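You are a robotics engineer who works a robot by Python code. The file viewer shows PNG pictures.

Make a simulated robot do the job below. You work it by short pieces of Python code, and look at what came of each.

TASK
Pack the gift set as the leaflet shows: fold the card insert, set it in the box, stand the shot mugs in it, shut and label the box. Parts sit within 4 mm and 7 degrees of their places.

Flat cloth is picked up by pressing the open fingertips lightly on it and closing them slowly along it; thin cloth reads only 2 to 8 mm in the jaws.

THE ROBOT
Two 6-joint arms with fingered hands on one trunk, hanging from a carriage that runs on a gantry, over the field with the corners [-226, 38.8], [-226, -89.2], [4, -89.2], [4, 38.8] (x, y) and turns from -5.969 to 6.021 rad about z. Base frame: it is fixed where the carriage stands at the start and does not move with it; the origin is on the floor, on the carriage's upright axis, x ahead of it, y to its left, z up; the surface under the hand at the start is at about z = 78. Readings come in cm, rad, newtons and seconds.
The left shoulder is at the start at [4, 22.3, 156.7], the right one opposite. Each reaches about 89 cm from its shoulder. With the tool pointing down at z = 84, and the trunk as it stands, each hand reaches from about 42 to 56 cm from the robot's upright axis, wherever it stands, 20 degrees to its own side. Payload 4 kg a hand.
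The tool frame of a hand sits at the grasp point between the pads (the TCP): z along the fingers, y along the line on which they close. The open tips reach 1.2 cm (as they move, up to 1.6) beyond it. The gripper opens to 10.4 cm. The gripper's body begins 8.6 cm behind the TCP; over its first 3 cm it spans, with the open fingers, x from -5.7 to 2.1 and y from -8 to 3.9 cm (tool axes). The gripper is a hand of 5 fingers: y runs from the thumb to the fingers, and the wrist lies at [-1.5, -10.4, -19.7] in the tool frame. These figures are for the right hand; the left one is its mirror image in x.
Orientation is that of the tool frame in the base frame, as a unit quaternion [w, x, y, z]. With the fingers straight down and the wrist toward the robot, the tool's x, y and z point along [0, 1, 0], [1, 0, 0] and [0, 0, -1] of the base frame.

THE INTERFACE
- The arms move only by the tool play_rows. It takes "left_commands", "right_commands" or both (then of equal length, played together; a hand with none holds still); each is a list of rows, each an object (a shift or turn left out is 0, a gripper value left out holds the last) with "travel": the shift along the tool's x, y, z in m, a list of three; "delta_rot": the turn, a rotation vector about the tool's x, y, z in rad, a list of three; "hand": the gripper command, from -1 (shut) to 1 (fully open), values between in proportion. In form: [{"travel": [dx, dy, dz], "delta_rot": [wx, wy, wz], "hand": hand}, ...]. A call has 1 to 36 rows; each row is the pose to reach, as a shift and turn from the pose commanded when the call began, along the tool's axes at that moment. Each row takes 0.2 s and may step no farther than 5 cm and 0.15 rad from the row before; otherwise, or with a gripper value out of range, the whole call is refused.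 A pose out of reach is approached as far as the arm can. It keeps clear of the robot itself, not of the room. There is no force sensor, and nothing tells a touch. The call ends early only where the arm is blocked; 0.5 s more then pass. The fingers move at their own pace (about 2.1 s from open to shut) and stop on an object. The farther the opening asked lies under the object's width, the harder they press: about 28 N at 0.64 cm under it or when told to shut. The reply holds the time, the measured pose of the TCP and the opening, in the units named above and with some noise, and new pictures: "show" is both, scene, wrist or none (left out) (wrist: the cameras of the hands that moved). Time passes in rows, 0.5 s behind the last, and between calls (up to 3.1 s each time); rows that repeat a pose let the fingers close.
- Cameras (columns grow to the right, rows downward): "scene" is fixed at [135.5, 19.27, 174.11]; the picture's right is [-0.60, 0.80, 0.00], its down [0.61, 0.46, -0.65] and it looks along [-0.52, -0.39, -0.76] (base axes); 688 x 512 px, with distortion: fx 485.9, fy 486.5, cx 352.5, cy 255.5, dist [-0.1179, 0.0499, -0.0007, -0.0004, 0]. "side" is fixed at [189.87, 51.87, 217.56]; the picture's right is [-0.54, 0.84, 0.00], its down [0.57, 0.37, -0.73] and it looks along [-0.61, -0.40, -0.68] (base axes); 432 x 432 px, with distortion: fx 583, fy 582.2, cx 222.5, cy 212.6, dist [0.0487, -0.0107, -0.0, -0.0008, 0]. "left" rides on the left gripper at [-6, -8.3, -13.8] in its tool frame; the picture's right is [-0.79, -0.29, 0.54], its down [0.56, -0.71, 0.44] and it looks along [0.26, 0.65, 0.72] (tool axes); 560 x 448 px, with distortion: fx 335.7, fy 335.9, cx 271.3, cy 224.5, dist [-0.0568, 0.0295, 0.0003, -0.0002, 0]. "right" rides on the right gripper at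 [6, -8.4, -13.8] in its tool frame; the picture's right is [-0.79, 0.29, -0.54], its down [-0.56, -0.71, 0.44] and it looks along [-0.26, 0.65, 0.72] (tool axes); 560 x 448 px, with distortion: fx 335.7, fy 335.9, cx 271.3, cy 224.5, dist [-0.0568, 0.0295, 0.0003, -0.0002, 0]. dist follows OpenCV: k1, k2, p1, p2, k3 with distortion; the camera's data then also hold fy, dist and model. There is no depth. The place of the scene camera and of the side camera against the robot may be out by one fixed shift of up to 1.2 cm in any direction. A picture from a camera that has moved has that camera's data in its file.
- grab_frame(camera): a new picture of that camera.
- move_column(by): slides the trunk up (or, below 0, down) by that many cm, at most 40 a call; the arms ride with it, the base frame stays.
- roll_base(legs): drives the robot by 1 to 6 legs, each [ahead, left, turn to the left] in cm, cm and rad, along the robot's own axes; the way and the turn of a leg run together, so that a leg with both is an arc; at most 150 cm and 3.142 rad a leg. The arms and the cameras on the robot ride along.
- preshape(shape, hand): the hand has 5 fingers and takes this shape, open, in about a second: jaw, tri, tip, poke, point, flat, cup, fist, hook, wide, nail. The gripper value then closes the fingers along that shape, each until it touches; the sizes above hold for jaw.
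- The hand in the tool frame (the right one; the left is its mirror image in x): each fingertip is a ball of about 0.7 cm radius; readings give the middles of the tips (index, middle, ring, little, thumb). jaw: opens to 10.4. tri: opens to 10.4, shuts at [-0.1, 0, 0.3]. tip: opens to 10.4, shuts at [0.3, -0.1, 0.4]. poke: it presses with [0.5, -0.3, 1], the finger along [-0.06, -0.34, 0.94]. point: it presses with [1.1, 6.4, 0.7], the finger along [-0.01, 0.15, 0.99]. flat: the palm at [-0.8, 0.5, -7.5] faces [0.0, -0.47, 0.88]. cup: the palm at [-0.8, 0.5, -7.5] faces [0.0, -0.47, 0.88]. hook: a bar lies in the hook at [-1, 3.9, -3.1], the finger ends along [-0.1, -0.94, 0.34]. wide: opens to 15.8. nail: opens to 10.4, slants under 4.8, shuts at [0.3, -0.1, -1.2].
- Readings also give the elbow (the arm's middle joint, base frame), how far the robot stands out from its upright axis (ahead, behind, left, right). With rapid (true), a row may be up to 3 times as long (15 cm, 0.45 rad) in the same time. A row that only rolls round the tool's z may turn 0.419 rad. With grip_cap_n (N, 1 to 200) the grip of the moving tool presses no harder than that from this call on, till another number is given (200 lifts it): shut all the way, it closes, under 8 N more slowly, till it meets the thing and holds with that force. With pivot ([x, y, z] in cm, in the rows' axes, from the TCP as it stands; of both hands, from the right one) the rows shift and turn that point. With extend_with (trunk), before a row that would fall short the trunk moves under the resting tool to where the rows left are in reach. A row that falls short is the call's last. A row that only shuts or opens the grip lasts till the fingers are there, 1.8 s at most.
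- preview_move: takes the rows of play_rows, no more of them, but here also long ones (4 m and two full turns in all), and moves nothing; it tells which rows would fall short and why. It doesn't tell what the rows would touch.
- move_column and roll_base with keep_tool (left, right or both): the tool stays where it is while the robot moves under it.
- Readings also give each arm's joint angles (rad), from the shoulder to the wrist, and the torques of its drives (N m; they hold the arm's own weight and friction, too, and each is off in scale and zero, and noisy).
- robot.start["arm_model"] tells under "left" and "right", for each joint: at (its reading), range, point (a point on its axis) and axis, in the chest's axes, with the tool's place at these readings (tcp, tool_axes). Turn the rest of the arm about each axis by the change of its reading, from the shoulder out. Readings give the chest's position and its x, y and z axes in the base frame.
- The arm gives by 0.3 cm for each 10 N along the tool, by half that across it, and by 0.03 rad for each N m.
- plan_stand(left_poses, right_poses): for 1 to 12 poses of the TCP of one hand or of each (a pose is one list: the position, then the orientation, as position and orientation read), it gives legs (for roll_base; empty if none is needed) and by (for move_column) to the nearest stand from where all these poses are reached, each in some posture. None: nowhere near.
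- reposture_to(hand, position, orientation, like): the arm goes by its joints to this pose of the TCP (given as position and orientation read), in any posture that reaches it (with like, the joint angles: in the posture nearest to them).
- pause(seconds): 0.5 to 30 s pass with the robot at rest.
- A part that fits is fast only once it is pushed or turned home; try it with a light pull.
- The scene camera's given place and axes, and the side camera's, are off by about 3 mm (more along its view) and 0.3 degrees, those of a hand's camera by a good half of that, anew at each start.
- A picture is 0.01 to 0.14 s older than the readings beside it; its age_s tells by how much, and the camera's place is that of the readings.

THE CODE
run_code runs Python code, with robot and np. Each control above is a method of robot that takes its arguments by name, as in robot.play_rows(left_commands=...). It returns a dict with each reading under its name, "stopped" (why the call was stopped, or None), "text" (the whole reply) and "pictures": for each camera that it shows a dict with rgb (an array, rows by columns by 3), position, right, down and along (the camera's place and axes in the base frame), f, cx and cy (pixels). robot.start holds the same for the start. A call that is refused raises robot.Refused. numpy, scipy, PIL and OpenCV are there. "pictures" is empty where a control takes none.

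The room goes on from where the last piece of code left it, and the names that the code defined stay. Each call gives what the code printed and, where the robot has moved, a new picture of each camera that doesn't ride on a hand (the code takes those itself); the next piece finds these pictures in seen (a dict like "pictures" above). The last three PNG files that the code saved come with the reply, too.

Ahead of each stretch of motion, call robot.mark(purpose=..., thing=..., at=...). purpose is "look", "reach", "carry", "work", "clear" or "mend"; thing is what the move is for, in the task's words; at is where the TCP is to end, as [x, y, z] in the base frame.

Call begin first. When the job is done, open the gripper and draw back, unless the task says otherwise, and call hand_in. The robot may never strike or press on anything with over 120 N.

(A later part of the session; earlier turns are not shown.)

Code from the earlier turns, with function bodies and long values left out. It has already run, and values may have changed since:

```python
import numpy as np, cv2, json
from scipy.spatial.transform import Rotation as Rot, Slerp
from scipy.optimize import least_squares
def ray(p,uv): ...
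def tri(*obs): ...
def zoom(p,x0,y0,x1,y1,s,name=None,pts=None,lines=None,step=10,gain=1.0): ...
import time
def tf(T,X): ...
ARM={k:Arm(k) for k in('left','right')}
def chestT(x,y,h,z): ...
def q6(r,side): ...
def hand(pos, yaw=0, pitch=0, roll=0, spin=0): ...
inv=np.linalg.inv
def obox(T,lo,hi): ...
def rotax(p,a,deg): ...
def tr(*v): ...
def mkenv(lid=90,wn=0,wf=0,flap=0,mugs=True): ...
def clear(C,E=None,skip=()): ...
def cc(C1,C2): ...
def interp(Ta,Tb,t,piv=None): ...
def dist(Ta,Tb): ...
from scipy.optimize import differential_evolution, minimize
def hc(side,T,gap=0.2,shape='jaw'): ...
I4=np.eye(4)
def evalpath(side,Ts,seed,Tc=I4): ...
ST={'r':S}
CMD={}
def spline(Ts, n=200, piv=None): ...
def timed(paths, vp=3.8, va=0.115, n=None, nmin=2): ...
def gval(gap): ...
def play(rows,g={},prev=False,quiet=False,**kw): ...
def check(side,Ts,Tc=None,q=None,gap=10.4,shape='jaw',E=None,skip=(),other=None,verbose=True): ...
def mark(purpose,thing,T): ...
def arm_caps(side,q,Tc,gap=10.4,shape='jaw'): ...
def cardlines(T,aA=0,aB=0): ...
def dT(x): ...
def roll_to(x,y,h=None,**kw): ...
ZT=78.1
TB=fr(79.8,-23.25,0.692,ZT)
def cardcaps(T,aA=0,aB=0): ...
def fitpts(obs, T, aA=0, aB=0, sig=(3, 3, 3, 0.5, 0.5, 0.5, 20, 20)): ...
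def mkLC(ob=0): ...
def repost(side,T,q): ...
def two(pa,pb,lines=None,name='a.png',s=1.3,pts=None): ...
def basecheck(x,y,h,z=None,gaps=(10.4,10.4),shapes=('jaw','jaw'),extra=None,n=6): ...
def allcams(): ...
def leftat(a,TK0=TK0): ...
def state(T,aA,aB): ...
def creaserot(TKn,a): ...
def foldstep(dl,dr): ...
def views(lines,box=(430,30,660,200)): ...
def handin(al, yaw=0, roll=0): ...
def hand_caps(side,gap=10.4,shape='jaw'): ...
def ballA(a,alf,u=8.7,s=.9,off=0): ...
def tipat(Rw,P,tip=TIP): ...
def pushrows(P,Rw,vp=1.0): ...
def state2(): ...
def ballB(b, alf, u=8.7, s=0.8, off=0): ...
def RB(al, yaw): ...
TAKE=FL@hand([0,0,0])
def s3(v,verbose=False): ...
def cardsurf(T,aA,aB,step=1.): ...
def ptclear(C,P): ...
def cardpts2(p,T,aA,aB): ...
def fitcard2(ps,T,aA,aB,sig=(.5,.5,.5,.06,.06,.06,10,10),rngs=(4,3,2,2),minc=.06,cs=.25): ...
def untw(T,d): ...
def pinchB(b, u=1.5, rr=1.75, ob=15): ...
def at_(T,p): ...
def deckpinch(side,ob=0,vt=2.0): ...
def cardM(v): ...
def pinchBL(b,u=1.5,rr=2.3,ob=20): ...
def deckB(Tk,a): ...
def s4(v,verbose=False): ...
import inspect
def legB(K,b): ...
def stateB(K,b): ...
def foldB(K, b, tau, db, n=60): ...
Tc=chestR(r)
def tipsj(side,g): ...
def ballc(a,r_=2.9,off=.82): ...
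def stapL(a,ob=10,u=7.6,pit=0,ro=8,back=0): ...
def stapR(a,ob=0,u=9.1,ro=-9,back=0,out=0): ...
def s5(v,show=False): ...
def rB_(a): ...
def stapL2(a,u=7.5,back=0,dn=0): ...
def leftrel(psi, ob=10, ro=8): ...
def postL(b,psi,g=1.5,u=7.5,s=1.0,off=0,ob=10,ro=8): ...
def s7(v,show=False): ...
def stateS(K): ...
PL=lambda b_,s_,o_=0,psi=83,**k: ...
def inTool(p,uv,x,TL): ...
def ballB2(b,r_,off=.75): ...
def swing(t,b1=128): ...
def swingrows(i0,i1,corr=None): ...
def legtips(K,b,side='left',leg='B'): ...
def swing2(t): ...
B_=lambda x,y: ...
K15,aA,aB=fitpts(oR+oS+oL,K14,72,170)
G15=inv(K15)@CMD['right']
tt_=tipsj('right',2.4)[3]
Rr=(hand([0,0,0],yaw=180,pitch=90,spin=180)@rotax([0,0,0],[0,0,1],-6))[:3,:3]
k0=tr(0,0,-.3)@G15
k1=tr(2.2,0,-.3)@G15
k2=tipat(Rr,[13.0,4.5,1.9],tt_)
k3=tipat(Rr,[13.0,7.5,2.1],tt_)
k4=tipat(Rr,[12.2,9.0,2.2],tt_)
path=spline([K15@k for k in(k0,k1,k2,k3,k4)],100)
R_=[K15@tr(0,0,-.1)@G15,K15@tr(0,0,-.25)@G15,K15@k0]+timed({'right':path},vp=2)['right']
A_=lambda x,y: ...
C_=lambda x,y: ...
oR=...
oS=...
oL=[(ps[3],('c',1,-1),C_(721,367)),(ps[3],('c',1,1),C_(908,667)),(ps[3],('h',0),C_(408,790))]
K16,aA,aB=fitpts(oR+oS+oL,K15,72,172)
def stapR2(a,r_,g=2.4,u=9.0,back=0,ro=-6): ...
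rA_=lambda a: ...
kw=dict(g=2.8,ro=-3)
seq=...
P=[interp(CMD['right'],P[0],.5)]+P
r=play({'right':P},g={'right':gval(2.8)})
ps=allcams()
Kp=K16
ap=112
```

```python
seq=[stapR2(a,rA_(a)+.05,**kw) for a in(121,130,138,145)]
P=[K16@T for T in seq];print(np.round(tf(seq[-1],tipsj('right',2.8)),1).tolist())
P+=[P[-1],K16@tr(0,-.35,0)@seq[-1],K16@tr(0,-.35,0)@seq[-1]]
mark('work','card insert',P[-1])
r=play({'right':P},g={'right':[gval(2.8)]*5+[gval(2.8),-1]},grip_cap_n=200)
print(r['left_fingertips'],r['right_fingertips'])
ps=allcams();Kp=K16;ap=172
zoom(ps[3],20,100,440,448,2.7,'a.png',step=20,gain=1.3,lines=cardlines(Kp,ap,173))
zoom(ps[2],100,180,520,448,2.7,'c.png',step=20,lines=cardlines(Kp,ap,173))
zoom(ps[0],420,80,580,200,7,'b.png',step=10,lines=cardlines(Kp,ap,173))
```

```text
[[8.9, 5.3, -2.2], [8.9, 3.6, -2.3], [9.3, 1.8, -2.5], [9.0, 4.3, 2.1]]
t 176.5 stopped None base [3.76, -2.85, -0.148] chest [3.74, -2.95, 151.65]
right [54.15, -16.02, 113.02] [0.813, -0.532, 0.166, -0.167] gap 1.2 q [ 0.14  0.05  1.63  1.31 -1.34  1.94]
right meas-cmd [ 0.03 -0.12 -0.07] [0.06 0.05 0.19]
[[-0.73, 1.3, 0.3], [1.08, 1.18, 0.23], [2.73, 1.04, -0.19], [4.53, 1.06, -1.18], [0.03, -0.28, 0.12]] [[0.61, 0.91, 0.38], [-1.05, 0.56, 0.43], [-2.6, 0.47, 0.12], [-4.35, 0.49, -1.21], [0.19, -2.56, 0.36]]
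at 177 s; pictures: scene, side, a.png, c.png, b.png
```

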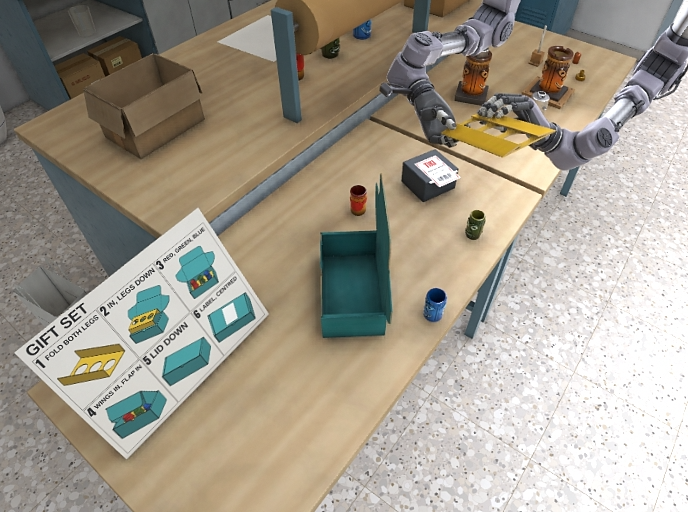

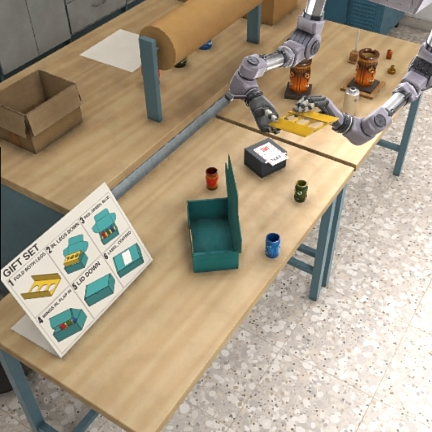

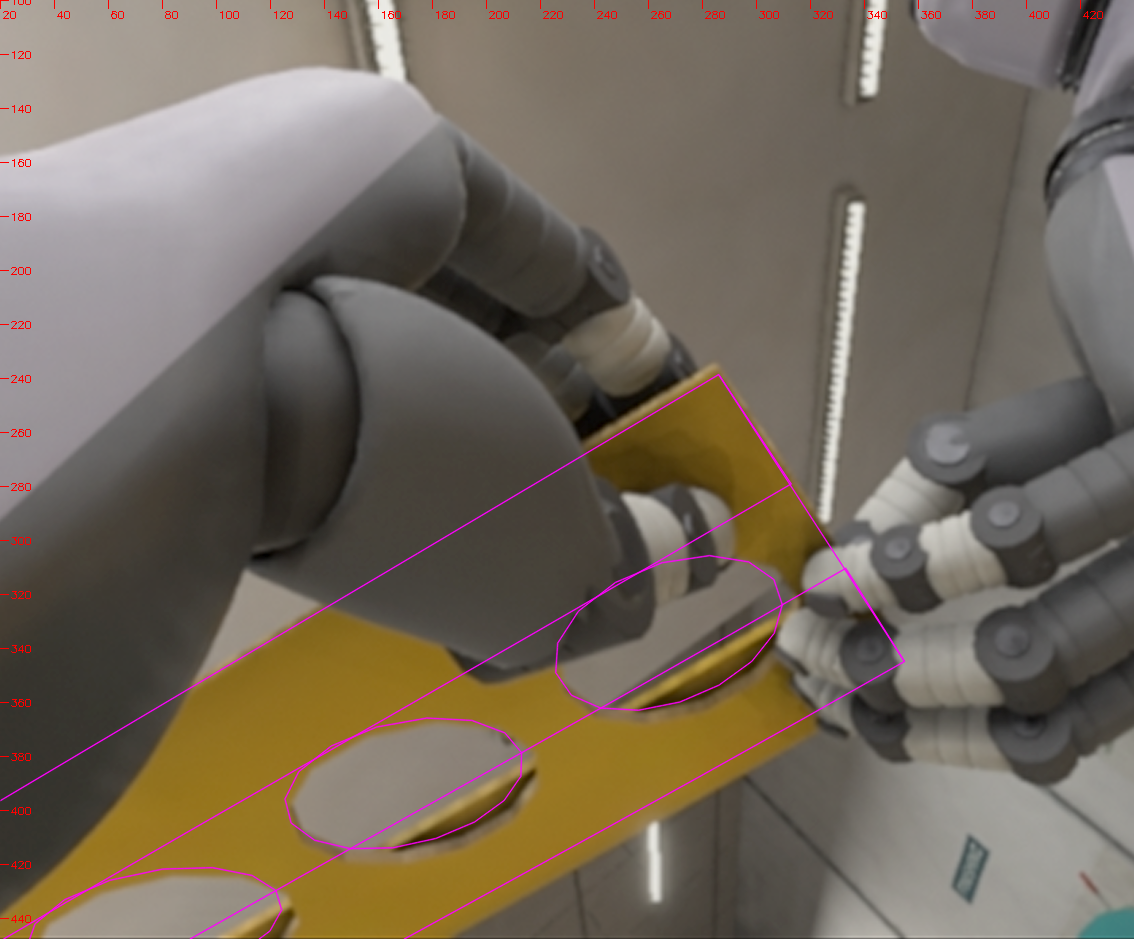

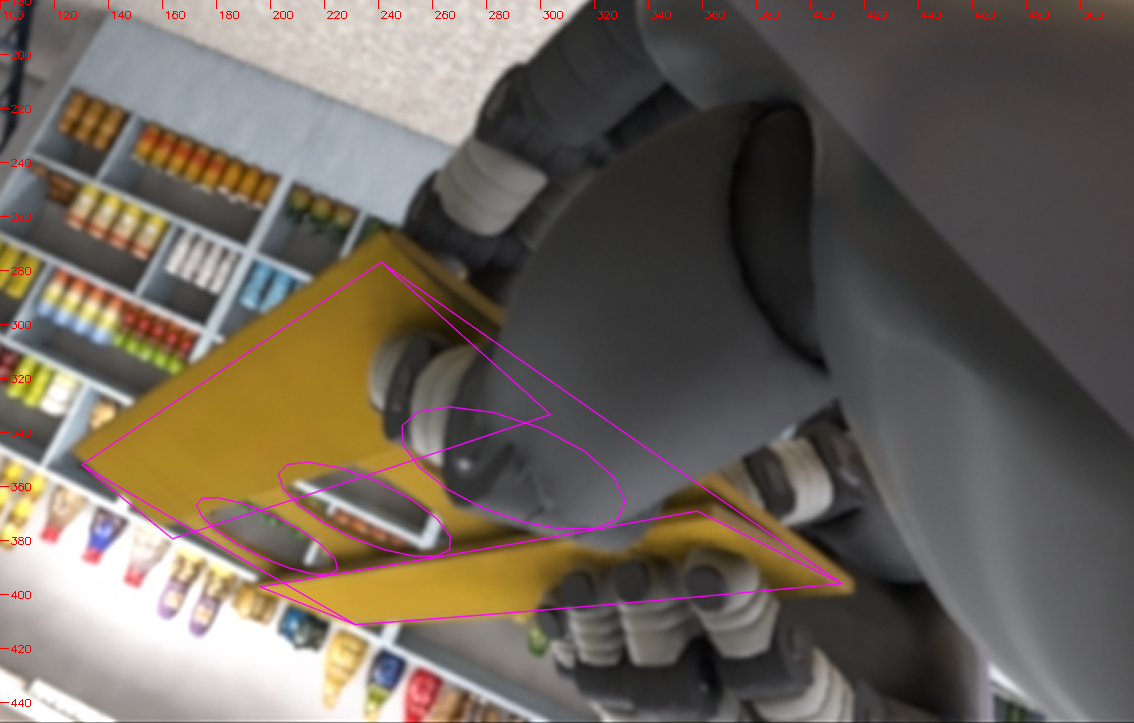

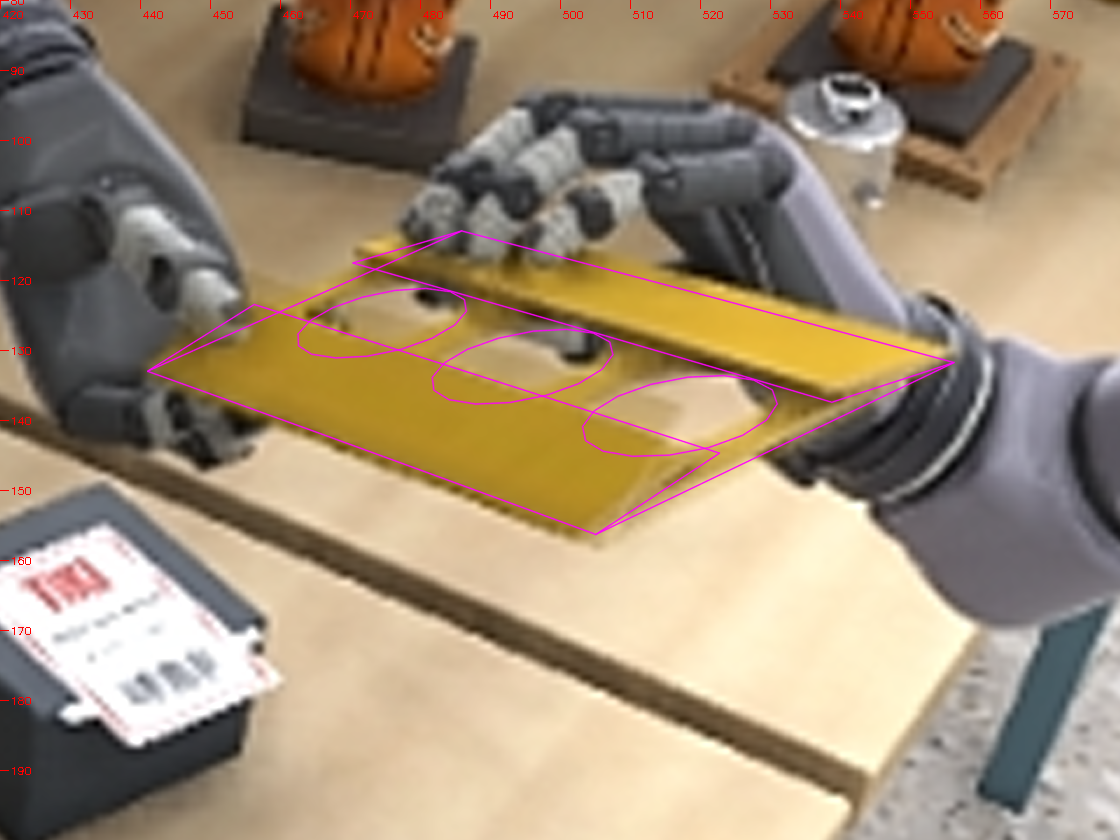

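```python
g_=robot.grab_frame(camera='right');print([k for k in g_.keys()]);print(g_['text'][:600])
ps=allcams()
zoom(ps[3],20,100,440,448,2.7,'a.png',step=20,gain=1.3)
zoom(ps[2],100,180,520,448,2.7,'c.png',step=20)
zoom(ps[0],420,80,580,200,7,'b.png',step=10)
```

```text
['stopped', 'text', 'taken', 'pictures']
taken
at 177 s; pictures: a.png, c.png, b.png
```

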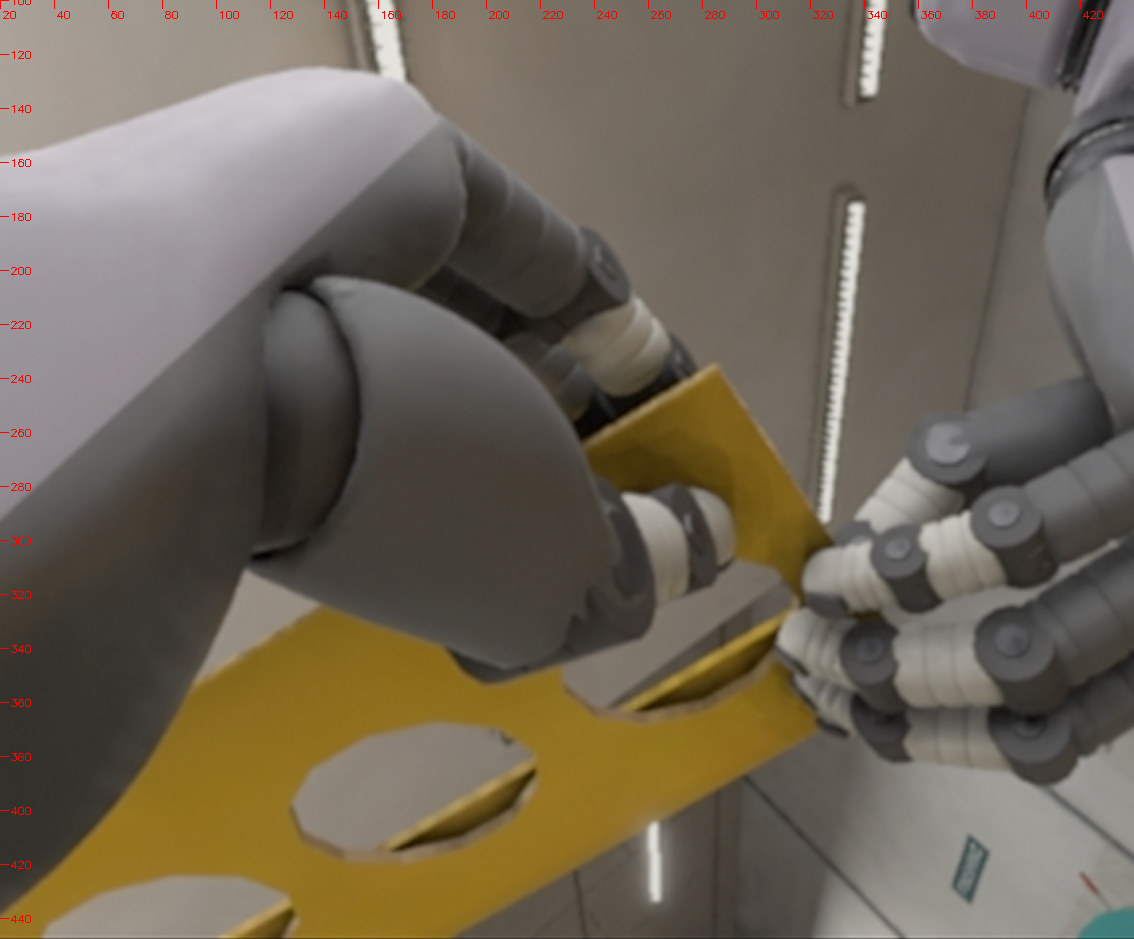

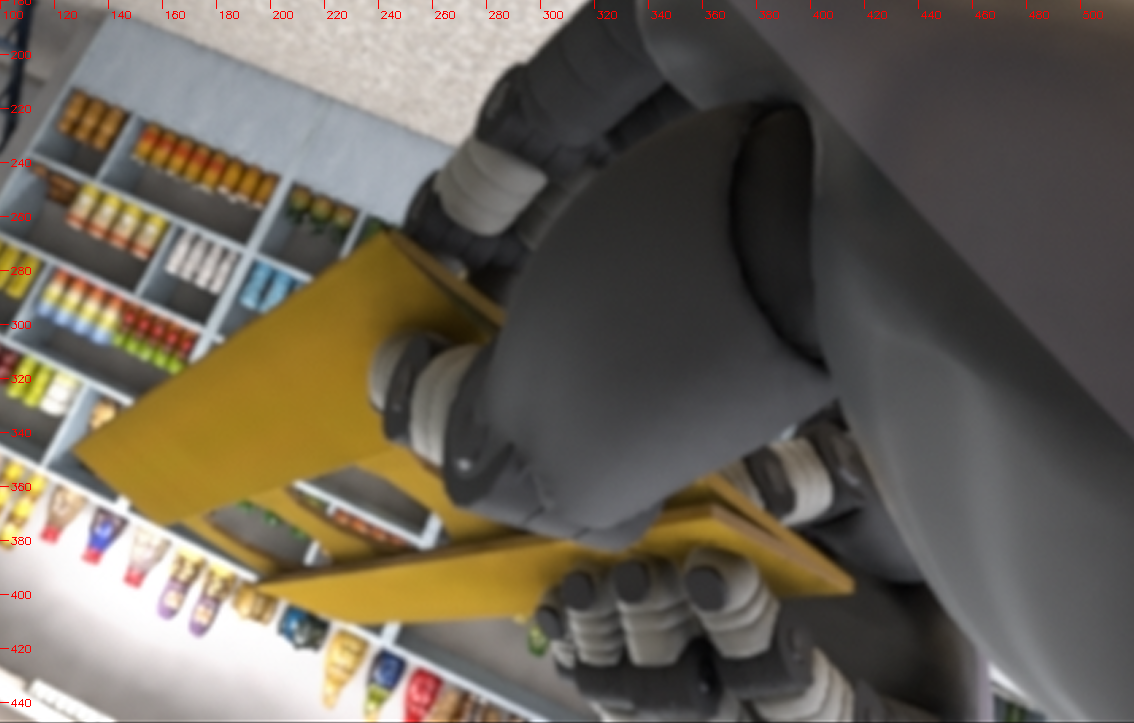

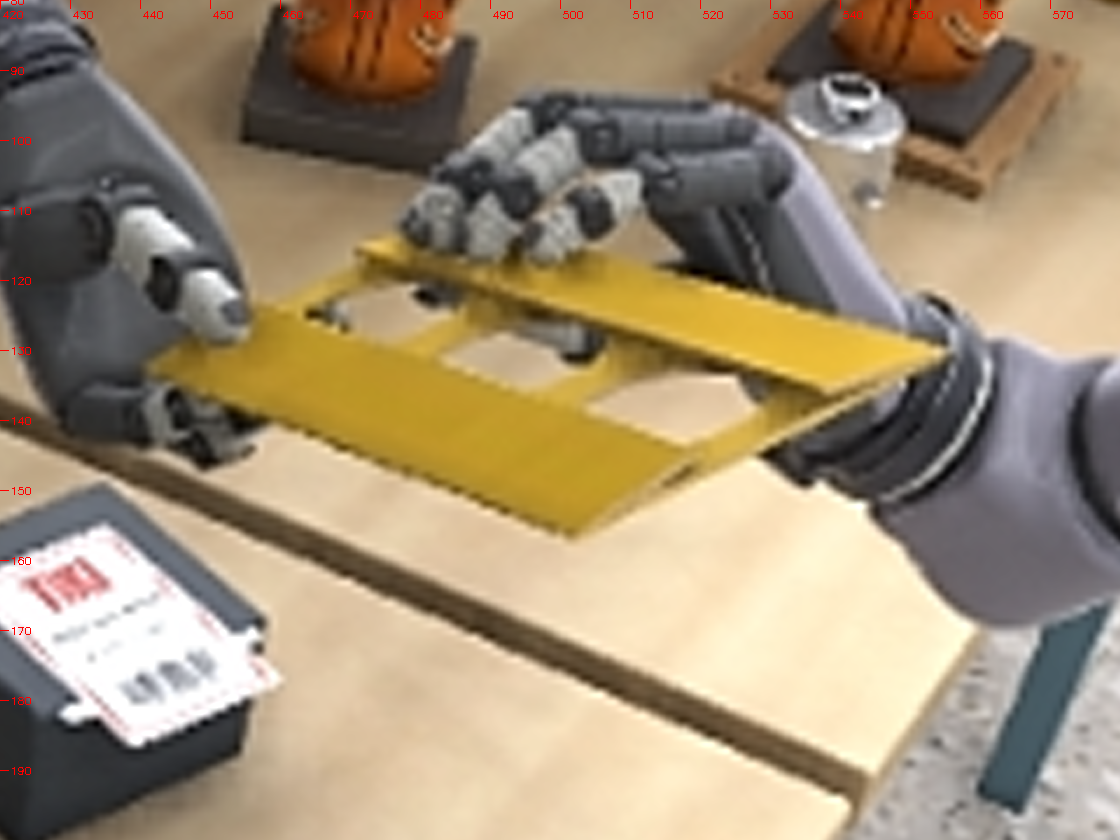

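```python
zoom(ps[0],200,0,480,150,4,'a.png',step=20)
zoom(ps[1],80,0,330,140,4.4,'b.png',step=20)
print(np.round(TAKE,2))
```

```text
[[ 0.  1.  0.  0.]
 [-1.  0.  0.  0.]
 [ 0.  0.  1.  0.]
 [ 0.  0.  0.  1.]]
at 177 s; pictures: a.png, b.png
```

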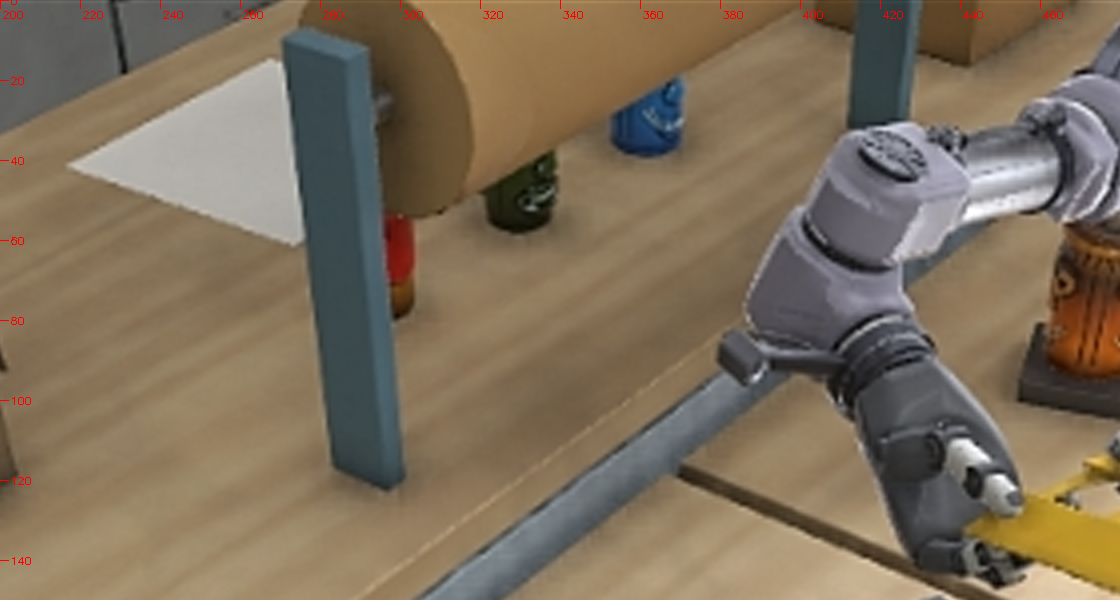

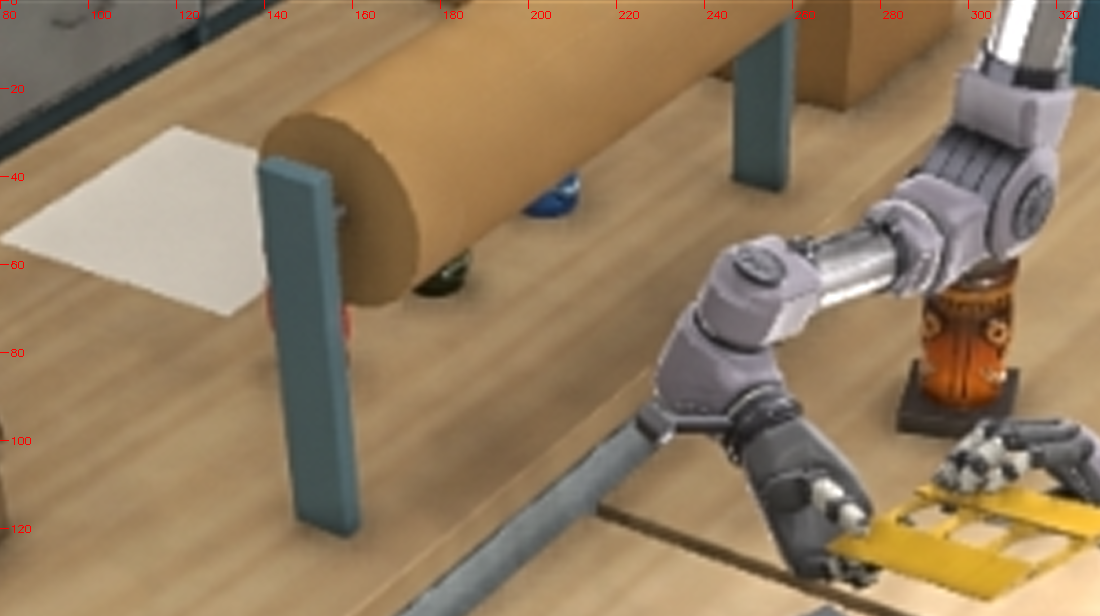

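```python
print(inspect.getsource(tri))
S_=lambda x,y:[200+x/4,y/4];D_=lambda x,y:[80+x/4.4,y/4.4]
for nm,a,b in(('post foot',S_(390,491),D_(345,538)),('post top',S_(352,57),D_(316,185)),('post top2',S_(284,41),D_(258,166)),('shaft',S_(385,103),D_(340,212))):
    print(nm,tri([ps[0],ps[1]],[a,b]) if True else 0)
```

```text
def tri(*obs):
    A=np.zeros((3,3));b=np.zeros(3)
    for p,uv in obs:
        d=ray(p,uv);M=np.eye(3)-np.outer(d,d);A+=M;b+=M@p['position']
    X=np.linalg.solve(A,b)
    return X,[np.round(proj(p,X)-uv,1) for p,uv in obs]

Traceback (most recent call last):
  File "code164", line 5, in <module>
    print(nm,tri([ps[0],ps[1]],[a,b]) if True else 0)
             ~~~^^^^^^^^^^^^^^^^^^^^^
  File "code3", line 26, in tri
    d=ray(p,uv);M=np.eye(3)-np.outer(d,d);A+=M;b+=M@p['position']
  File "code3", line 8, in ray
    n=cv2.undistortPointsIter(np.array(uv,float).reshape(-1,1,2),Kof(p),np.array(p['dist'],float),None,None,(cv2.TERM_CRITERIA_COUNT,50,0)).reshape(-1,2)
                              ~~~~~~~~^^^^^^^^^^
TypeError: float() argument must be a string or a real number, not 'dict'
at 177 s; pictures: none, as the robot has not moved
```

```python
for nm,a,b in(('post foot',S_(390,491),D_(345,538)),('post top',S_(352,57),D_(316,185)),('post top2',S_(284,41),D_(258,166)),('shaft',S_(385,103),D_(340,212))):
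    print(nm,tri((ps[0],np.array(a)),(ps[1],np.array(b))))
# roll's end face outline
pa=[S_(474,150),S_(465,90),S_(435,25),S_(440,213),S_(298,20)];pb=[D_(420,255),D_(405,190),D_(355,128),D_(310,112),D_(262,150),D_(385,305)]
def f_(x):
    o=[]
    for p,L in((ps[0],pa),(ps[1],pb)):
        for uv in L:
            d=ray(p,np.array(uv));X=p['position']+d*(x[0]-p['position'][0])/d[0];o.append(np.hypot(X[1]-x[1],X[2]-x[2])-x[3])
    return o
f=least_squares(f_,[40,-72,118,9]);print(f.x,np.round(f.fun,2))
```

```text
post foot (array([ 37.95, -76.6 ,  81.56]), [array([0. , 0.2]), array([ 0. , -0.1])])
post top (array([ 42.46, -72.16, 119.6 ]), [array([-0.6,  0.7]), array([ 0.5, -0.5])])
post top2 (array([ 42.2 , -78.44, 119.23]), [array([-0.1,  0.2]), array([ 0.1, -0.1])])
shaft (array([ 36.51, -75.02, 113.74]), [array([-0.2,  0.2]), array([ 0.2, -0.2])])
[ 37.42 -74.47 114.27   8.34] [ 0.09  0.01  0.34 -0.04  0.02 -0.04 -0.3  -0.09 -0.02 -0.03  0.05]
at 177 s; pictures: none, as the robot has not moved
```

```python
def mkenv2(**k):
    E=mkenv(**k);E['roll']=obox(I4,[-45,-90,103],[43,-64.5,125]);E['post']=obox(I4,[35,-82,80],[46,-69.5,122]);E['post2']=obox(I4,[-45,-82,80],[-28,-69.5,122]);E['counter']=obox(I4,[-100,-150,0],[100,-65,88])
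    if 'green' in E:E['green']=obox(tr(44.7,-8.7,ZT),[-2.1,-2.1,0],[2.1,2.1,7.4])
    return E
ENV=mkenv2()
Kpl=TB@tr(0,0,4.2)@rotax([0,0,0],[1,0,0],180)
def holegrasp(tau=8,depth=.75):
    # left tool in the card frame; tips on the u axis, 'depth' past the deck; tau leans the wrist toward +v of the card
    ti=np.array([-.95,4.9,.33]);tt=np.array([.1,-5.0,.25]);mid=(ti+tt)/2;yaw=np.degrees(np.arctan2(ti[0]-tt[0],ti[1]-tt[1]))
    R_=rotax([0,0,0],[1,0,0],tau)@TAKE@rotax([0,0,0],[0,0,1],yaw)
    return tipat(R_[:3,:3],[0,0,depth],mid)
HG=holegrasp(8);print(np.round(tf(HG,[[-.95,4.9,.33],[.1,-5,.25],[1.5,-10.4,-19.7]]),2),np.round(tf(inv(TB)@Kpl@HG,[1.5,-10.4,-19.7]),1))
out=[]
for tau in(6,12):
  HG=holegrasp(tau);Ts=[Kpl@HG,tr(0,0,6)@Kpl@HG,tr(0,0,12)@TB@tr(0,-1.5,0)@inv(TB)@Kpl@HG]
  for y in(-20,-26,-32,-38):
    for h in(-10,-20,-30,-40):
      for z in(118,124,130,136):
        T_c=chestT(3.8,y,np.radians(h),z)
        s_,Q,m,sm=evalpath('left',Ts,np.array([0.6,0.2,0.85,-0.45,-1.25,1.2]),T_c)
        if s_>.4:
            c=min(clear(arm_caps('left',q,T_c,9,'tip'),skip=[('f','front'),('th','front'),('f','table'),('th','table')])[0] for q in Q)
            out.append((round(s_,2),tau,y,h,z,round(m,2),round(sm,1),c,np.round(Q[0],2).tolist()))
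for o in sorted(out,key=lambda o:(-o[2],-o[3],-o[0]))[:45]:print(o)
```

```text
[[  4.98  -0.01   0.79]
 [ -4.98   0.01   0.71]
 [-10.5    1.97 -19.16]] [-10.5  -2.   23.4]
(np.float64(0.86), 6, -20, -30, 118, np.float64(0.31), np.float64(5.2), (-2.4, 'fore', 'wingN2'), [0.96, -0.04, 0.61, -0.68, -1.52, 1.34])
(np.float64(0.43), 6, -20, -30, 124, np.float64(0.29), np.float64(2.6), (-0.4, 'fore', 'wingN1'), [1.0, -0.04, 0.33, -0.7, -1.33, 1.49])
(np.float64(0.84), 6, -20, -40, 124, np.float64(0.25), np.float64(6.7), (-2.2, 'fore', 'wingN2'), [0.75, 0.15, 0.8, -0.56, -1.53, 1.38])
(np.float64(0.82), 12, -20, -40, 124, np.float64(0.25), np.float64(4.9), (-1.3, 'fore', 'wingN1'), [0.85, 0.13, 0.6, -0.6, -1.53, 1.37])
(np.float64(0.73), 6, -20, -40, 130, np.float64(0.37), np.float64(4.4), (-0.5, 'fore', 'wingN1'), [0.79, 0.14, 0.53, -0.58, -1.34, 1.51])
(np.float64(0.51), 6, -20, -40, 118, np.float64(0.15), np.float64(8.0), (-3.4, 'fore', 'wingN2'), [0.77, 0.16, 0.95, -0.55, -1.68, 1.28])
(np.float64(0.51), 12, -20, -40, 118, np.float64(0.15), np.float64(6.6), (-1.9, 'fore', 'wingN2'), [0.85, 0.14, 0.79, -0.6, -1.68, 1.26])
(np.float64(0.59), 6, -26, -20, 118, np.float64(0.25), np.float64(3.6), (-1.2, 'fore', 'wingN2'), [1.05, -0.13, 0.43, -0.73, -1.39, 1.32])
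(np.float64(0.97), 6, -26, -30, 124, np.float64(0.35), np.float64(5.8), (-1.5, 'fore', 'wingN2'), [0.83, 0.05, 0.67, -0.63, -1.42, 1.33])
(np.float64(0.84), 6, -26, -30, 118, np.float64(0.25), np.float64(7.3), (-2.5, 'fore', 'wingN2'), [0.84, 0.05, 0.85, -0.62, -1.57, 1.21])
(np.float64(0.84), 12, -26, -30, 118, np.float64(0.25), np.float64(5.7), (-1.4, 'fore', 'wingN2'), [0.92, 0.04, 0.67, -0.67, -1.58, 1.21])
(np.float64(0.59), 12, -26, -30, 124, np.float64(0.35), np.float64(3.6), (-0.3, 'fore', 'wingN2'), [0.94, 0.04, 0.44, -0.68, -1.41, 1.35])
(np.float64(0.42), 6, -26, -30, 130, np.float64(0.29), np.float64(2.5), (0.4, 'fore', 'wingN1'), [0.9, 0.05, 0.33, -0.68, -1.2, 1.5])
(np.float64(1.09), 6, -26, -40, 130, np.float64(0.33), np.float64(6.6), (-1.0, 'fore', 'wingN2'), [0.64, 0.23, 0.78, -0.49, -1.4, 1.41])
(np.float64(0.8), 12, -26, -40, 130, np.float64(0.32), np.float64(4.8), (-0.1, 'fore', 'wingN1'), [0.74, 0.21, 0.59, -0.55, -1.4, 1.39])
(np.float64(0.69), 6, -26, -40, 124, np.float64(0.21), np.float64(8.2), (-3.1, 'fore', 'wingN2'), [0.63, 0.25, 0.99, -0.46, -1.57, 1.3])
(np.float64(0.66), 12, -26, -40, 124, np.float64(0.2), np.float64(6.9), (-1.5, 'fore', 'wingN2'), [0.71, 0.23, 0.84, -0.52, -1.59, 1.27])
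(np.float64(0.52), 6, -26, -40, 136, np.float64(0.37), np.float64(3.1), (0.6, 'fore', 'wingN1'), [0.73, 0.21, 0.41, -0.56, -1.16, 1.56])
(np.float64(1.0), 6, -32, -20, 118, np.float64(0.34), np.float64(6.0), (-1.3, 'fore', 'wingN2'), [0.92, -0.05, 0.69, -0.67, -1.45, 1.18])
(np.float64(0.65), 6, -32, -20, 124, np.float64(0.34), np.float64(3.9), (-0.1, 'fore', 'wingN2'), [0.93, -0.04, 0.46, -0.7, -1.28, 1.31])
(np.float64(0.65), 12, -32, -20, 118, np.float64(0.33), np.float64(3.9), (-0.0, 'fore', 'wingN2'), [1.02, -0.06, 0.47, -0.73, -1.44, 1.2])
(np.float64(0.49), 12, -32, -20, 124, np.float64(0.33), np.float64(3.0), (0.6, 'fore', 'wingN2'), [0.98, -0.05, 0.37, -0.74, -1.32, 1.3])
(np.float64(1.06), 6, -32, -30, 124, np.float64(0.32), np.float64(7.4), (-1.8, 'fore', 'wingN2'), [0.72, 0.14, 0.86, -0.55, -1.45, 1.23])
(np.float64(0.98), 12, -32, -30, 124, np.float64(0.31), np.float64(5.9), (-0.3, 'fore', 'wingN2'), [0.8, 0.12, 0.69, -0.61, -1.46, 1.22])
(np.float64(0.88), 6, -32, -30, 130, np.float64(0.44), np.float64(5.3), (0.0, 'fore', 'wingN2'), [0.74, 0.13, 0.62, -0.58, -1.27, 1.35])
(np.float64(0.73), 6, -32, -30, 118, np.float64(0.22), np.float64(8.5), (-1.7, 'fore', 'wingN2'), [0.75, 0.15, 1.01, -0.54, -1.6, 1.13])
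(np.float64(0.72), 12, -32, -30, 118, np.float64(0.22), np.float64(7.3), (-1.1, 'fore', 'wingN2'), [0.81, 0.13, 0.87, -0.6, -1.61, 1.11])
(np.float64(0.47), 12, -32, -30, 130, np.float64(0.33), np.float64(2.8), (1.4, 'fore', 'wingN2'), [0.87, 0.12, 0.36, -0.66, -1.25, 1.38])
(np.float64(1.0), 6, -32, -40, 130, np.float64(0.3), np.float64(7.7), (-1.5, 'fore', 'wingN2'), [0.52, 0.33, 0.94, -0.38, -1.42, 1.35])
(np.float64(0.96), 12, -32, -40, 130, np.float64(0.29), np.float64(6.4), (-0.5, 'fore', 'wingN2'), [0.61, 0.3, 0.79, -0.45, -1.44, 1.31])
(np.float64(0.89), 6, -32, -40, 136, np.float64(0.45), np.float64(5.3), (0.5, 'fore', 'wingN1'), [0.58, 0.3, 0.65, -0.44, -1.21, 1.46])
(np.float64(0.59), 6, -32, -40, 124, np.float64(0.18), np.float64(8.8), (-3.2, 'fore', 'wingN2'), [0.52, 0.36, 1.13, -0.35, -1.59, 1.27])
(np.float64(0.56), 12, -32, -40, 124, np.float64(0.17), np.float64(8.0), (-1.7, 'fore', 'wingN2'), [0.59, 0.33, 1.0, -0.42, -1.61, 1.22])
(np.float64(0.51), 12, -32, -40, 136, np.float64(0.37), np.float64(3.0), (1.6, 'fc', 'lid'), [0.71, 0.28, 0.41, -0.53, -1.19, 1.46])
(np.float64(0.55), 6, -38, -10, 118, np.float64(0.25), np.float64(3.3), (0.2, 'fore', 'wingN2'), [1.06, -0.13, 0.4, -0.71, -1.28, 1.19])
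(np.float64(1.15), 6, -38, -20, 118, np.float64(0.34), np.float64(7.3), (-0.5, 'fore', 'wingN2'), [0.84, 0.05, 0.84, -0.6, -1.47, 1.08])
(np.float64(0.96), 12, -38, -20, 118, np.float64(0.35), np.float64(5.8), (0.3, 'fore', 'wingN2'), [0.92, 0.03, 0.68, -0.67, -1.47, 1.08])
(np.float64(0.95), 6, -38, -20, 124, np.float64(0.44), np.float64(5.7), (-0.1, 'fore', 'wingN2'), [0.83, 0.05, 0.66, -0.62, -1.31, 1.19])
(np.float64(0.6), 12, -38, -20, 124, np.float64(0.41), np.float64(3.6), (1.2, 'fore', 'wingN2'), [0.94, 0.03, 0.44, -0.69, -1.3, 1.22])
(np.float64(1.09), 6, -38, -30, 130, np.float64(0.43), np.float64(6.6), (-0.2, 'fore', 'wingN2'), [0.64, 0.23, 0.77, -0.48, -1.29, 1.27])
(np.float64(1.01), 6, -38, -30, 124, np.float64(0.3), np.float64(8.2), (-1.4, 'fore', 'wingN2'), [0.63, 0.25, 0.98, -0.45, -1.46, 1.17])
(np.float64(0.99), 12, -38, -30, 124, np.float64(0.3), np.float64(7.0), (-0.2, 'fore', 'wingN2'), [0.71, 0.22, 0.84, -0.52, -1.48, 1.14])
(np.float64(0.81), 12, -38, -30, 130, np.float64(0.42), np.float64(4.9), (1.1, 'fore', 'wingN2'), [0.74, 0.21, 0.59, -0.56, -1.29, 1.26])
(np.float64(0.66), 6, -38, -30, 118, np.float64(0.2), np.float64(9.1), (-1.2, 'fore', 'wingN2'), [0.67, 0.27, 1.12, -0.43, -1.61, 1.08])
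(np.float64(0.66), 12, -38, -30, 118, np.float64(0.2), np.float64(8.2), (-0.7, 'fore', 'wingN2'), [0.73, 0.24, 1.0, -0.51, -1.62, 1.04])
at 177 s; pictures: none, as the robot has not moved
```

```python
def holegrasp(tau=8,depth=.75,side='left',pit=0):
    m=-1 if side=='left' else 1
    ti=np.array([.95*m,4.9,.33]);tt=np.array([-.1*m,-5.0,.25]);mid=(ti+tt)/2;yaw=np.degrees(np.arctan2(ti[0]-tt[0],ti[1]-tt[1]))
    R_=rotax([0,0,0],[0,1,0],pit)@rotax([0,0,0],[1,0,0],tau)@TAKE@rotax([0,0,0],[0,0,1],yaw)
    return tipat(R_[:3,:3],[0,0,depth],mid)
print(np.round(tf(holegrasp(8,side='right'),[[.95,4.9,.33],[-.1,-5,.25]]),2))
out=[];SKP=[('f','front'),('th','front'),('f','table'),('th','table')]
for tau in(12,20):
  HG=holegrasp(tau,side='right');Ts=[Kpl@HG,tr(0,0,6)@Kpl@HG,tr(0,0,12)@TB@tr(0,-1.5,0)@inv(TB)@Kpl@HG]
  for y in(-8,-16,-24,-32):
    for h in(25,40,55,70):
      for z in(118,124,130,136):
        T_c=chestT(3.8,y,np.radians(h),z)
        s_,Q,m,sm=evalpath('right',Ts,np.array([0.7,0.3,0.85,0.2,-1.25,-.3]),T_c)
        if s_>.6:
            c=min(clear(arm_caps('right',q,T_c,9,'tip'),skip=SKP)[0] for q in Q)
            c2=min(clear([c_ for c_ in arm_caps('right',q,T_c,9,'tip') if c_[3] in('upper','elbow','fore','wristA','wristB')])[0] for q in Q)
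            out.append((round(float(s_),2),tau,y,h,z,round(float(m),2),round(float(sm),1),c,c2,np.round(Q[0],2).tolist()))
for o in sorted(out,key=lambda o:-min(o[0],1)-o[8][0]/6)[:30]:print(o)
```

```text
[[ 4.98 -0.01  0.79]
 [-4.98  0.01  0.71]]
(1.18, 20, -24, 40, 124, 0.66, 7.1, (1.3, 'palm', 'front'), (3.9, 'wristA', 'flap'), [0.45, 0.62, 1.22, 0.92, -1.14, -0.03])
(1.21, 20, -32, 40, 124, 0.61, 7.3, (1.3, 'palm', 'front'), (3.9, 'wristA', 'flap'), [0.59, 0.44, 1.11, 0.73, -1.15, -0.01])
(0.96, 20, -24, 40, 130, 0.77, 5.8, (1.3, 'palm', 'front'), (4.1, 'wristA', 'flap'), [0.49, 0.55, 1.01, 0.93, -1.02, -0.19])
(1.14, 20, -24, 40, 118, 0.55, 6.8, (1.3, 'palm', 'front'), (3.8, 'wristA', 'flap'), [0.46, 0.68, 1.36, 0.94, -1.25, 0.08])
(1.35, 20, -32, 40, 118, 0.48, 8.1, (1.3, 'palm', 'front'), (3.8, 'wristA', 'flap'), [0.61, 0.48, 1.26, 0.72, -1.28, 0.09])
(0.93, 20, -16, 40, 124, 0.78, 5.6, (1.3, 'palm', 'front'), (4.0, 'wristA', 'flap'), [0.33, 0.8, 1.23, 1.15, -1.08, -0.1])
(0.91, 20, -32, 40, 130, 0.73, 5.4, (1.3, 'palm', 'front'), (4.1, 'wristA', 'flap'), [0.63, 0.4, 0.89, 0.75, -1.0, -0.15])
(0.87, 20, -16, 40, 130, 0.85, 5.2, (1.3, 'palm', 'front'), (4.3, 'wristA', 'flap'), [0.39, 0.71, 1.02, 1.14, -1.01, -0.27])
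(0.89, 20, -32, 55, 130, 1.01, 5.3, (1.3, 'palm', 'front'), (3.7, 'wristA', 'flap'), [0.16, 0.78, 1.23, 1.04, -0.84, 0.14])
(0.83, 20, -16, 40, 118, 0.69, 5.0, (1.3, 'palm', 'front'), (3.8, 'wristA', 'flap'), [0.31, 0.89, 1.38, 1.19, -1.15, 0.03])
(0.88, 20, -32, 25, 118, 0.51, 5.3, (1.3, 'palm', 'front'), (3.4, 'fore', 'wingN1'), [0.94, 0.11, 0.8, 0.5, -1.21, -0.15])
(0.77, 20, -32, 55, 136, 0.93, 4.6, (1.3, 'palm', 'front'), (3.8, 'wristA', 'flap'), [0.27, 0.68, 0.97, 1.08, -0.77, -0.09])
(0.69, 20, -8, 40, 130, 0.89, 4.1, (1.3, 'palm', 'front'), (4.2, 'fore', 'flap'), [0.34, 0.84, 0.92, 1.36, -1.01, -0.44])
(0.76, 20, -24, 25, 124, 0.58, 4.5, (1.3, 'palm', 'front'), (3.7, 'fore', 'wingN1'), [0.85, 0.24, 0.77, 0.66, -1.15, -0.3])
(0.71, 20, -24, 55, 136, 0.95, 4.2, (1.3, 'palm', 'front'), (3.9, 'wristA', 'flap'), [0.1, 0.83, 1.01, 1.34, -0.72, -0.19])
(0.64, 20, -8, 40, 124, 0.91, 3.9, (1.3, 'palm', 'front'), (4.3, 'wristA', 'flap'), [0.22, 0.96, 1.16, 1.4, -1.03, -0.24])
(1.07, 20, -24, 25, 118, 0.46, 6.4, (1.3, 'palm', 'front'), (2.0, 'fore', 'wingN2'), [0.84, 0.25, 0.97, 0.63, -1.31, -0.18])
(0.8, 20, -16, 25, 124, 0.54, 4.8, (1.3, 'palm', 'front'), (2.9, 'fore', 'wingN2'), [0.78, 0.38, 0.84, 0.8, -1.21, -0.36])
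(1.07, 12, -24, 25, 124, 0.58, 6.4, (1.5, 'cam', 'flap'), (1.6, 'wristA', 'flap'), [0.78, 0.19, 0.91, 0.49, -1.14, -0.26])
(1.12, 12, -32, 25, 118, 0.46, 6.7, (1.3, 'fore', 'wingN1'), (1.3, 'fore', 'wingN1'), [0.9, 0.06, 0.9, 0.33, -1.21, -0.14])
(1.12, 12, -16, 25, 124, 0.55, 6.7, (1.2, 'fore', 'wingN1'), (1.2, 'fore', 'wingN1'), [0.7, 0.34, 1.0, 0.65, -1.2, -0.31])
(1.07, 12, -16, 40, 130, 0.86, 6.4, (1.2, 'wristA', 'flap'), (1.2, 'wristA', 'flap'), [0.31, 0.68, 1.16, 0.95, -0.97, -0.17])
(1.18, 12, -24, 40, 130, 0.75, 7.1, (1.2, 'wristA', 'flap'), (1.2, 'wristA', 'flap'), [0.44, 0.52, 1.12, 0.74, -1.01, -0.11])
(1.15, 12, -32, 40, 130, 0.72, 6.9, (1.2, 'wristA', 'flap'), (1.2, 'wristA', 'flap'), [0.58, 0.36, 0.99, 0.55, -0.99, -0.09])
(1.07, 20, -16, 25, 118, 0.43, 6.4, (1.2, 'fore', 'wingN2'), (1.2, 'fore', 'wingN2'), [0.77, 0.41, 1.04, 0.79, -1.35, -0.23])
(1.01, 12, -8, 25, 124, 0.56, 6.0, (1.1, 'fore', 'wingN0'), (1.1, 'fore', 'wingN0'), [0.66, 0.49, 1.0, 0.81, -1.21, -0.39])
(1.41, 12, -32, 40, 124, 0.58, 8.5, (1.1, 'wristA', 'flap'), (1.1, 'wristA', 'flap'), [0.56, 0.39, 1.19, 0.54, -1.15, 0.01])
(1.2, 12, -24, 40, 118, 0.51, 7.2, (1.0, 'wristA', 'flap'), (1.0, 'wristA', 'flap'), [0.44, 0.64, 1.43, 0.76, -1.27, 0.1])
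(1.29, 12, -24, 40, 124, 0.63, 7.7, (1.0, 'wristA', 'flap'), (1.0, 'wristA', 'flap'), [0.42, 0.58, 1.3, 0.74, -1.14, 0.01])
(1.45, 12, -32, 40, 118, 0.45, 8.7, (1.0, 'wristA', 'flap'), (1.0, 'wristA', 'flap'), [0.59, 0.43, 1.32, 0.55, -1.3, 0.08])
at 177 s; pictures: none, as the robot has not moved
```

```python
_hcold=hand_caps
def hand_caps(side,gap=10.4,shape='jaw'):
    if shape!='tri':return _hcold(side,gap,shape)
    J=_hcold(side,gap,'jaw');Tp=_hcold(side,gap,'tip')
    return [c for c in J if c[3] not in('f2','f3')]+[c for c in Tp if c[3]=='fc'][2:]
print([(np.round(a,1).tolist(),np.round(b,1).tolist(),rr,n_) for a,b,rr,n_ in hand_caps('right',9,'tri')])
A_=lambda x,y:np.array([100+x/2.7,180+y/2.7]);C_=lambda x,y:np.array([20+x/2.7,100+y/2.7])
oR=[(ps[2],('c',1,1),A_(388,229)),(ps[2],('e',-1,1),A_(163,524)),(ps[2],('c',-1,1),A_(73,452)),(ps[2],('c',1,-1),A_(853,586)),(ps[2],('e',1,-1),A_(715,510)),(ps[2],('e',-1,-1),A_(248,585)),(ps[2],('c',-1,-1),A_(345,624))]
oS=[(ps[0],('e',1,1),B_(262,302)),(ps[0],('c',1,1),B_(143,370)),(ps[0],('e',-1,1),B_(705,450)),(ps[0],('c',-1,1),B_(577,540)),(ps[0],('c',-1,-1),B_(947,352)),(ps[0],('e',-1,-1),B_(826,392)),(ps[0],('e',1,-1),B_(355,250))]
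oL=[(ps[3],('c',1,-1),C_(716,365)),(ps[3],('h',0),C_(413,789))]
K17,aA,aB=fitpts(oR+oS+oL,K16,172,172);stateS(K17)
GL=inv(K17)@CMD['left'];GR=inv(K17)@CMD['right']
def HGt(tau=17,depth=.8,g=None):
    R_=rotax([0,0,0],[1,0,0],tau)@TAKE
    return tipat(R_[:3,:3],[.15,0,depth],np.array([0,0,.33]))
HG=HGt();qLn=q6(ST['r'],'left');qRn=q6(ST['r'],'right')
def s8(v,show=False):
    Tk=cardM(v)
    a,Ql,m1,s1=evalpath('left',[Tk@GL,Tk@tr(0,-7,0)@GL],np.array([0,0,1.6,1.2,-1.2,.8]))
    b,Qr,m2,s2=evalpath('right',[Tk@HG,Tk@tr(0,0,-6)@HG],np.array([.3,.3,1.4,.9,-1.2,.5]))
    c=cc(arm_caps('left',Ql[0],I4,.8),arm_caps('right',Qr[0],I4,9,'tri'))
    mv=np.linalg.norm((Ql[0]-qLn)*[2,2,2,1,1,.5])+np.linalg.norm((Qr[0]-qRn)*[2,2,2,1,1,.5])
    tilt=np.degrees(np.arccos(-Tk[2,2]))
    if show:print(np.round(v,1),'tilt',round(tilt),'\nL',np.round(Ql,2),m1,s1,'\nR',np.round(Qr,2),m2,s2,mv,c,np.round((Tc@Tk)[:3,3],1),clear(arm_caps('left',Ql[0],Tc,1)+arm_caps('right',Qr[0],Tc,9,'tri'))[0])
    return -min(a,1)-min(b,1)-min(c[0],2.5)/5+.12*mv+.004*tilt
t0=time.time()
f=differential_evolution(s8,[(42,55),(-10,4),(-46,-30),(20,130),(-50,30),(140,220)],maxiter=22,popsize=7,seed=2,polish=False,tol=0)
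print(f.fun,time.time()-t0);s8(f.x,True);V8=f.x
```

```text
[([1.3, 2.6, -9.3], [1.2, 5.2, -4.5], 1.0, 'f0'), ([1.2, 5.2, -4.5], [1.0, 5.1, 0.3], 0.75, 'f0'), ([-0.8, 2.8, -9.4], [-0.9, 5.3, -4.5], 1.0, 'f1'), ([-0.9, 5.3, -4.5], [-1.0, 5.2, 0.4], 0.75, 'f1'), ([0.6, -3.6, -11.5], [0.3, -5.2, -5.0], 1.6, 'th'), ([0.3, -5.2, -5.0], [0.0, -5.3, 0.2], 0.85, 'th'), ([0.3, 1.6, -10.0], [-0.4, -5.0, -13.0], 2.2, 'palm'), ([-1.6, 1.6, -10.0], [-1.5, -5.0, -13.0], 2.2, 'palm'), ([-3.6, 1.6, -10.0], [-2.7, -5.0, -13.0], 2.2, 'palm'), ([-1.5, -6.3, -14.2], [-1.5, -7.1, -15.3], 3.6, 'flange'), ([6.0, -8.6, -14.2], [1, -7, -15], 0.6, 'cam'), ([6.2, -8.9, -14.3], [6.5, -9.5, -15.0], 1.6, 'cam'), ([-2.9, 2.5, -9.5], [-2.9, 2.4, -4.8], 1, 'fc'), ([-2.9, 2.4, -4.8], [-2.7, -0.9, -5.5], 0.9, 'fc'), ([-4.8, 2.0, -9.8], [-4.8, 1.9, -5.1], 1, 'fc'), ([-4.8, 1.9, -5.1], [-4.2, -1.0, -6.0], 0.9, 'fc')]
pts res [ 8.2  4.8  0.7  2.6  1.6  0.1 -1.3  0.  -1.5  0.2  0.5  0.4 -0.1  0.7 -0.9  1.   0.9  1.3 -0.8  1.1 -0.3  0.4 -1.   1.  -1.7  1.  -0.   1.7  0.2
  0.6  2.2 -0.4] legs [171.99 171.64]
 right hand turn vs deck [-4.2 -0.8  1.7] tips [[8.68, 5.01, -0.67], [8.68, 3.33, -0.46], [9.03, 1.79, -0.5], [10.42, 0.08, -0.64], [8.67, 4.3, 2.75]]
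 left tips [[9.51, -3.5, 1.19], [7.71, -3.26, 1.24], [6.01, -3.39, 1.2], [4.07, -4.07, 1.21], [8.62, -3.24, -0.31]] left z axis [0.17 0.97 0.19]
-0.8179052834877901 28.347349643707275
[ 52.   -9.8 -41.3  75.8 -35.1 140.9] tilt 51 
L [[-0.22 -0.4   1.55  2.71 -0.21 -0.6 ]
 [-0.33 -0.34  1.56  2.79 -0.3  -0.58]] 0.0 1.2611779576664124 
R [[ 0.08  0.06  1.82  1.15 -1.14 -1.38]
 [-0.03  0.14  2.06  1.17 -1.15 -1.24]] 0.45453208951904234 7.556872908687964 3.253933406104045 (2.5, 'f2', 'f0') [ 53.7 -20.5 110.3] (13.4, 'th', 'wingN1')
at 177 s; pictures: none, as the robot has not moved
```

```python
def s9(q,show=False):
    Tk=ARM['left'].fk(q)@inv(GL)
    a,Ql,m1,s1=evalpath('left',[Tk@GL,Tk@tr(0,-7,0)@GL],q)
    b,Qr,m2,s2=evalpath('right',[Tk@HG,Tk@tr(0,0,-6)@HG],np.array([.3,.3,1.4,.9,-1.2,0]))
    c=cc(arm_caps('left',Ql[0],I4,.8),arm_caps('right',Qr[0],I4,9,'tri'))
    mv=np.linalg.norm((Ql[0]-qLn)*[2,2,2,1,1,.5])+np.linalg.norm((Qr[0]-qRn)*[2,2,2,1,1,.5])
    tilt=np.degrees(np.arccos(-Tk[2,2]));w=(Tc@Tk)[:3,3]
    pen=max(0,w[1]+8)*.05+max(0,w[2]-116)*.05+max(0,104-w[2])*.05+max(0,w[0]-54)*.05
    if show:print('tilt',round(tilt),'\nL',np.round(Ql,2),m1,s1,'\nR',np.round(Qr,2),m2,s2,mv,c,np.round(Tc@Tk,2),clear(arm_caps('left',Ql[0],Tc,1)+arm_caps('right',Qr[0],Tc,9,'tri'))[0])
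    return -min(a,1)-min(b,1)-min(c[0],2.5)/5+.12*mv+.004*tilt+pen
t0=time.time()
f=differential_evolution(s9,[(-.4,.6),(-.2,.3),(1.0,2.0),(.3,2.4),(-1.7,-.6),(-.8,2.6)],maxiter=25,popsize=7,seed=3,polish=False,tol=0)
print(f.fun,time.time()-t0);s9(f.x,True);q9=f.x
```

```text
-1.2405149878125092 26.584514141082764
tilt 82 
L [[-0.27 -0.15  1.55  2.39 -0.72 -0.52]
 [-0.28  0.02  1.46  2.61 -0.8  -0.58]] 0.25315658066318786 5.074478295989863 
R [[-0.22  0.02  1.51  2.33 -0.93 -2.63]
 [-0.39  0.06  1.66  2.38 -0.94 -2.65]] 0.3513247534226398 6.219959037693267 3.808759139157063 (0.9, 'f2', 'f0') [[  0.12   0.09   0.99  45.72]
 [  0.38  -0.92   0.04 -14.43]
 [  0.91   0.38  -0.15 105.39]
 [  0.     0.     0.     1.  ]] (10.5, 'wristB', 'printer')
at 177 s; pictures: none, as the robot has not moved
```

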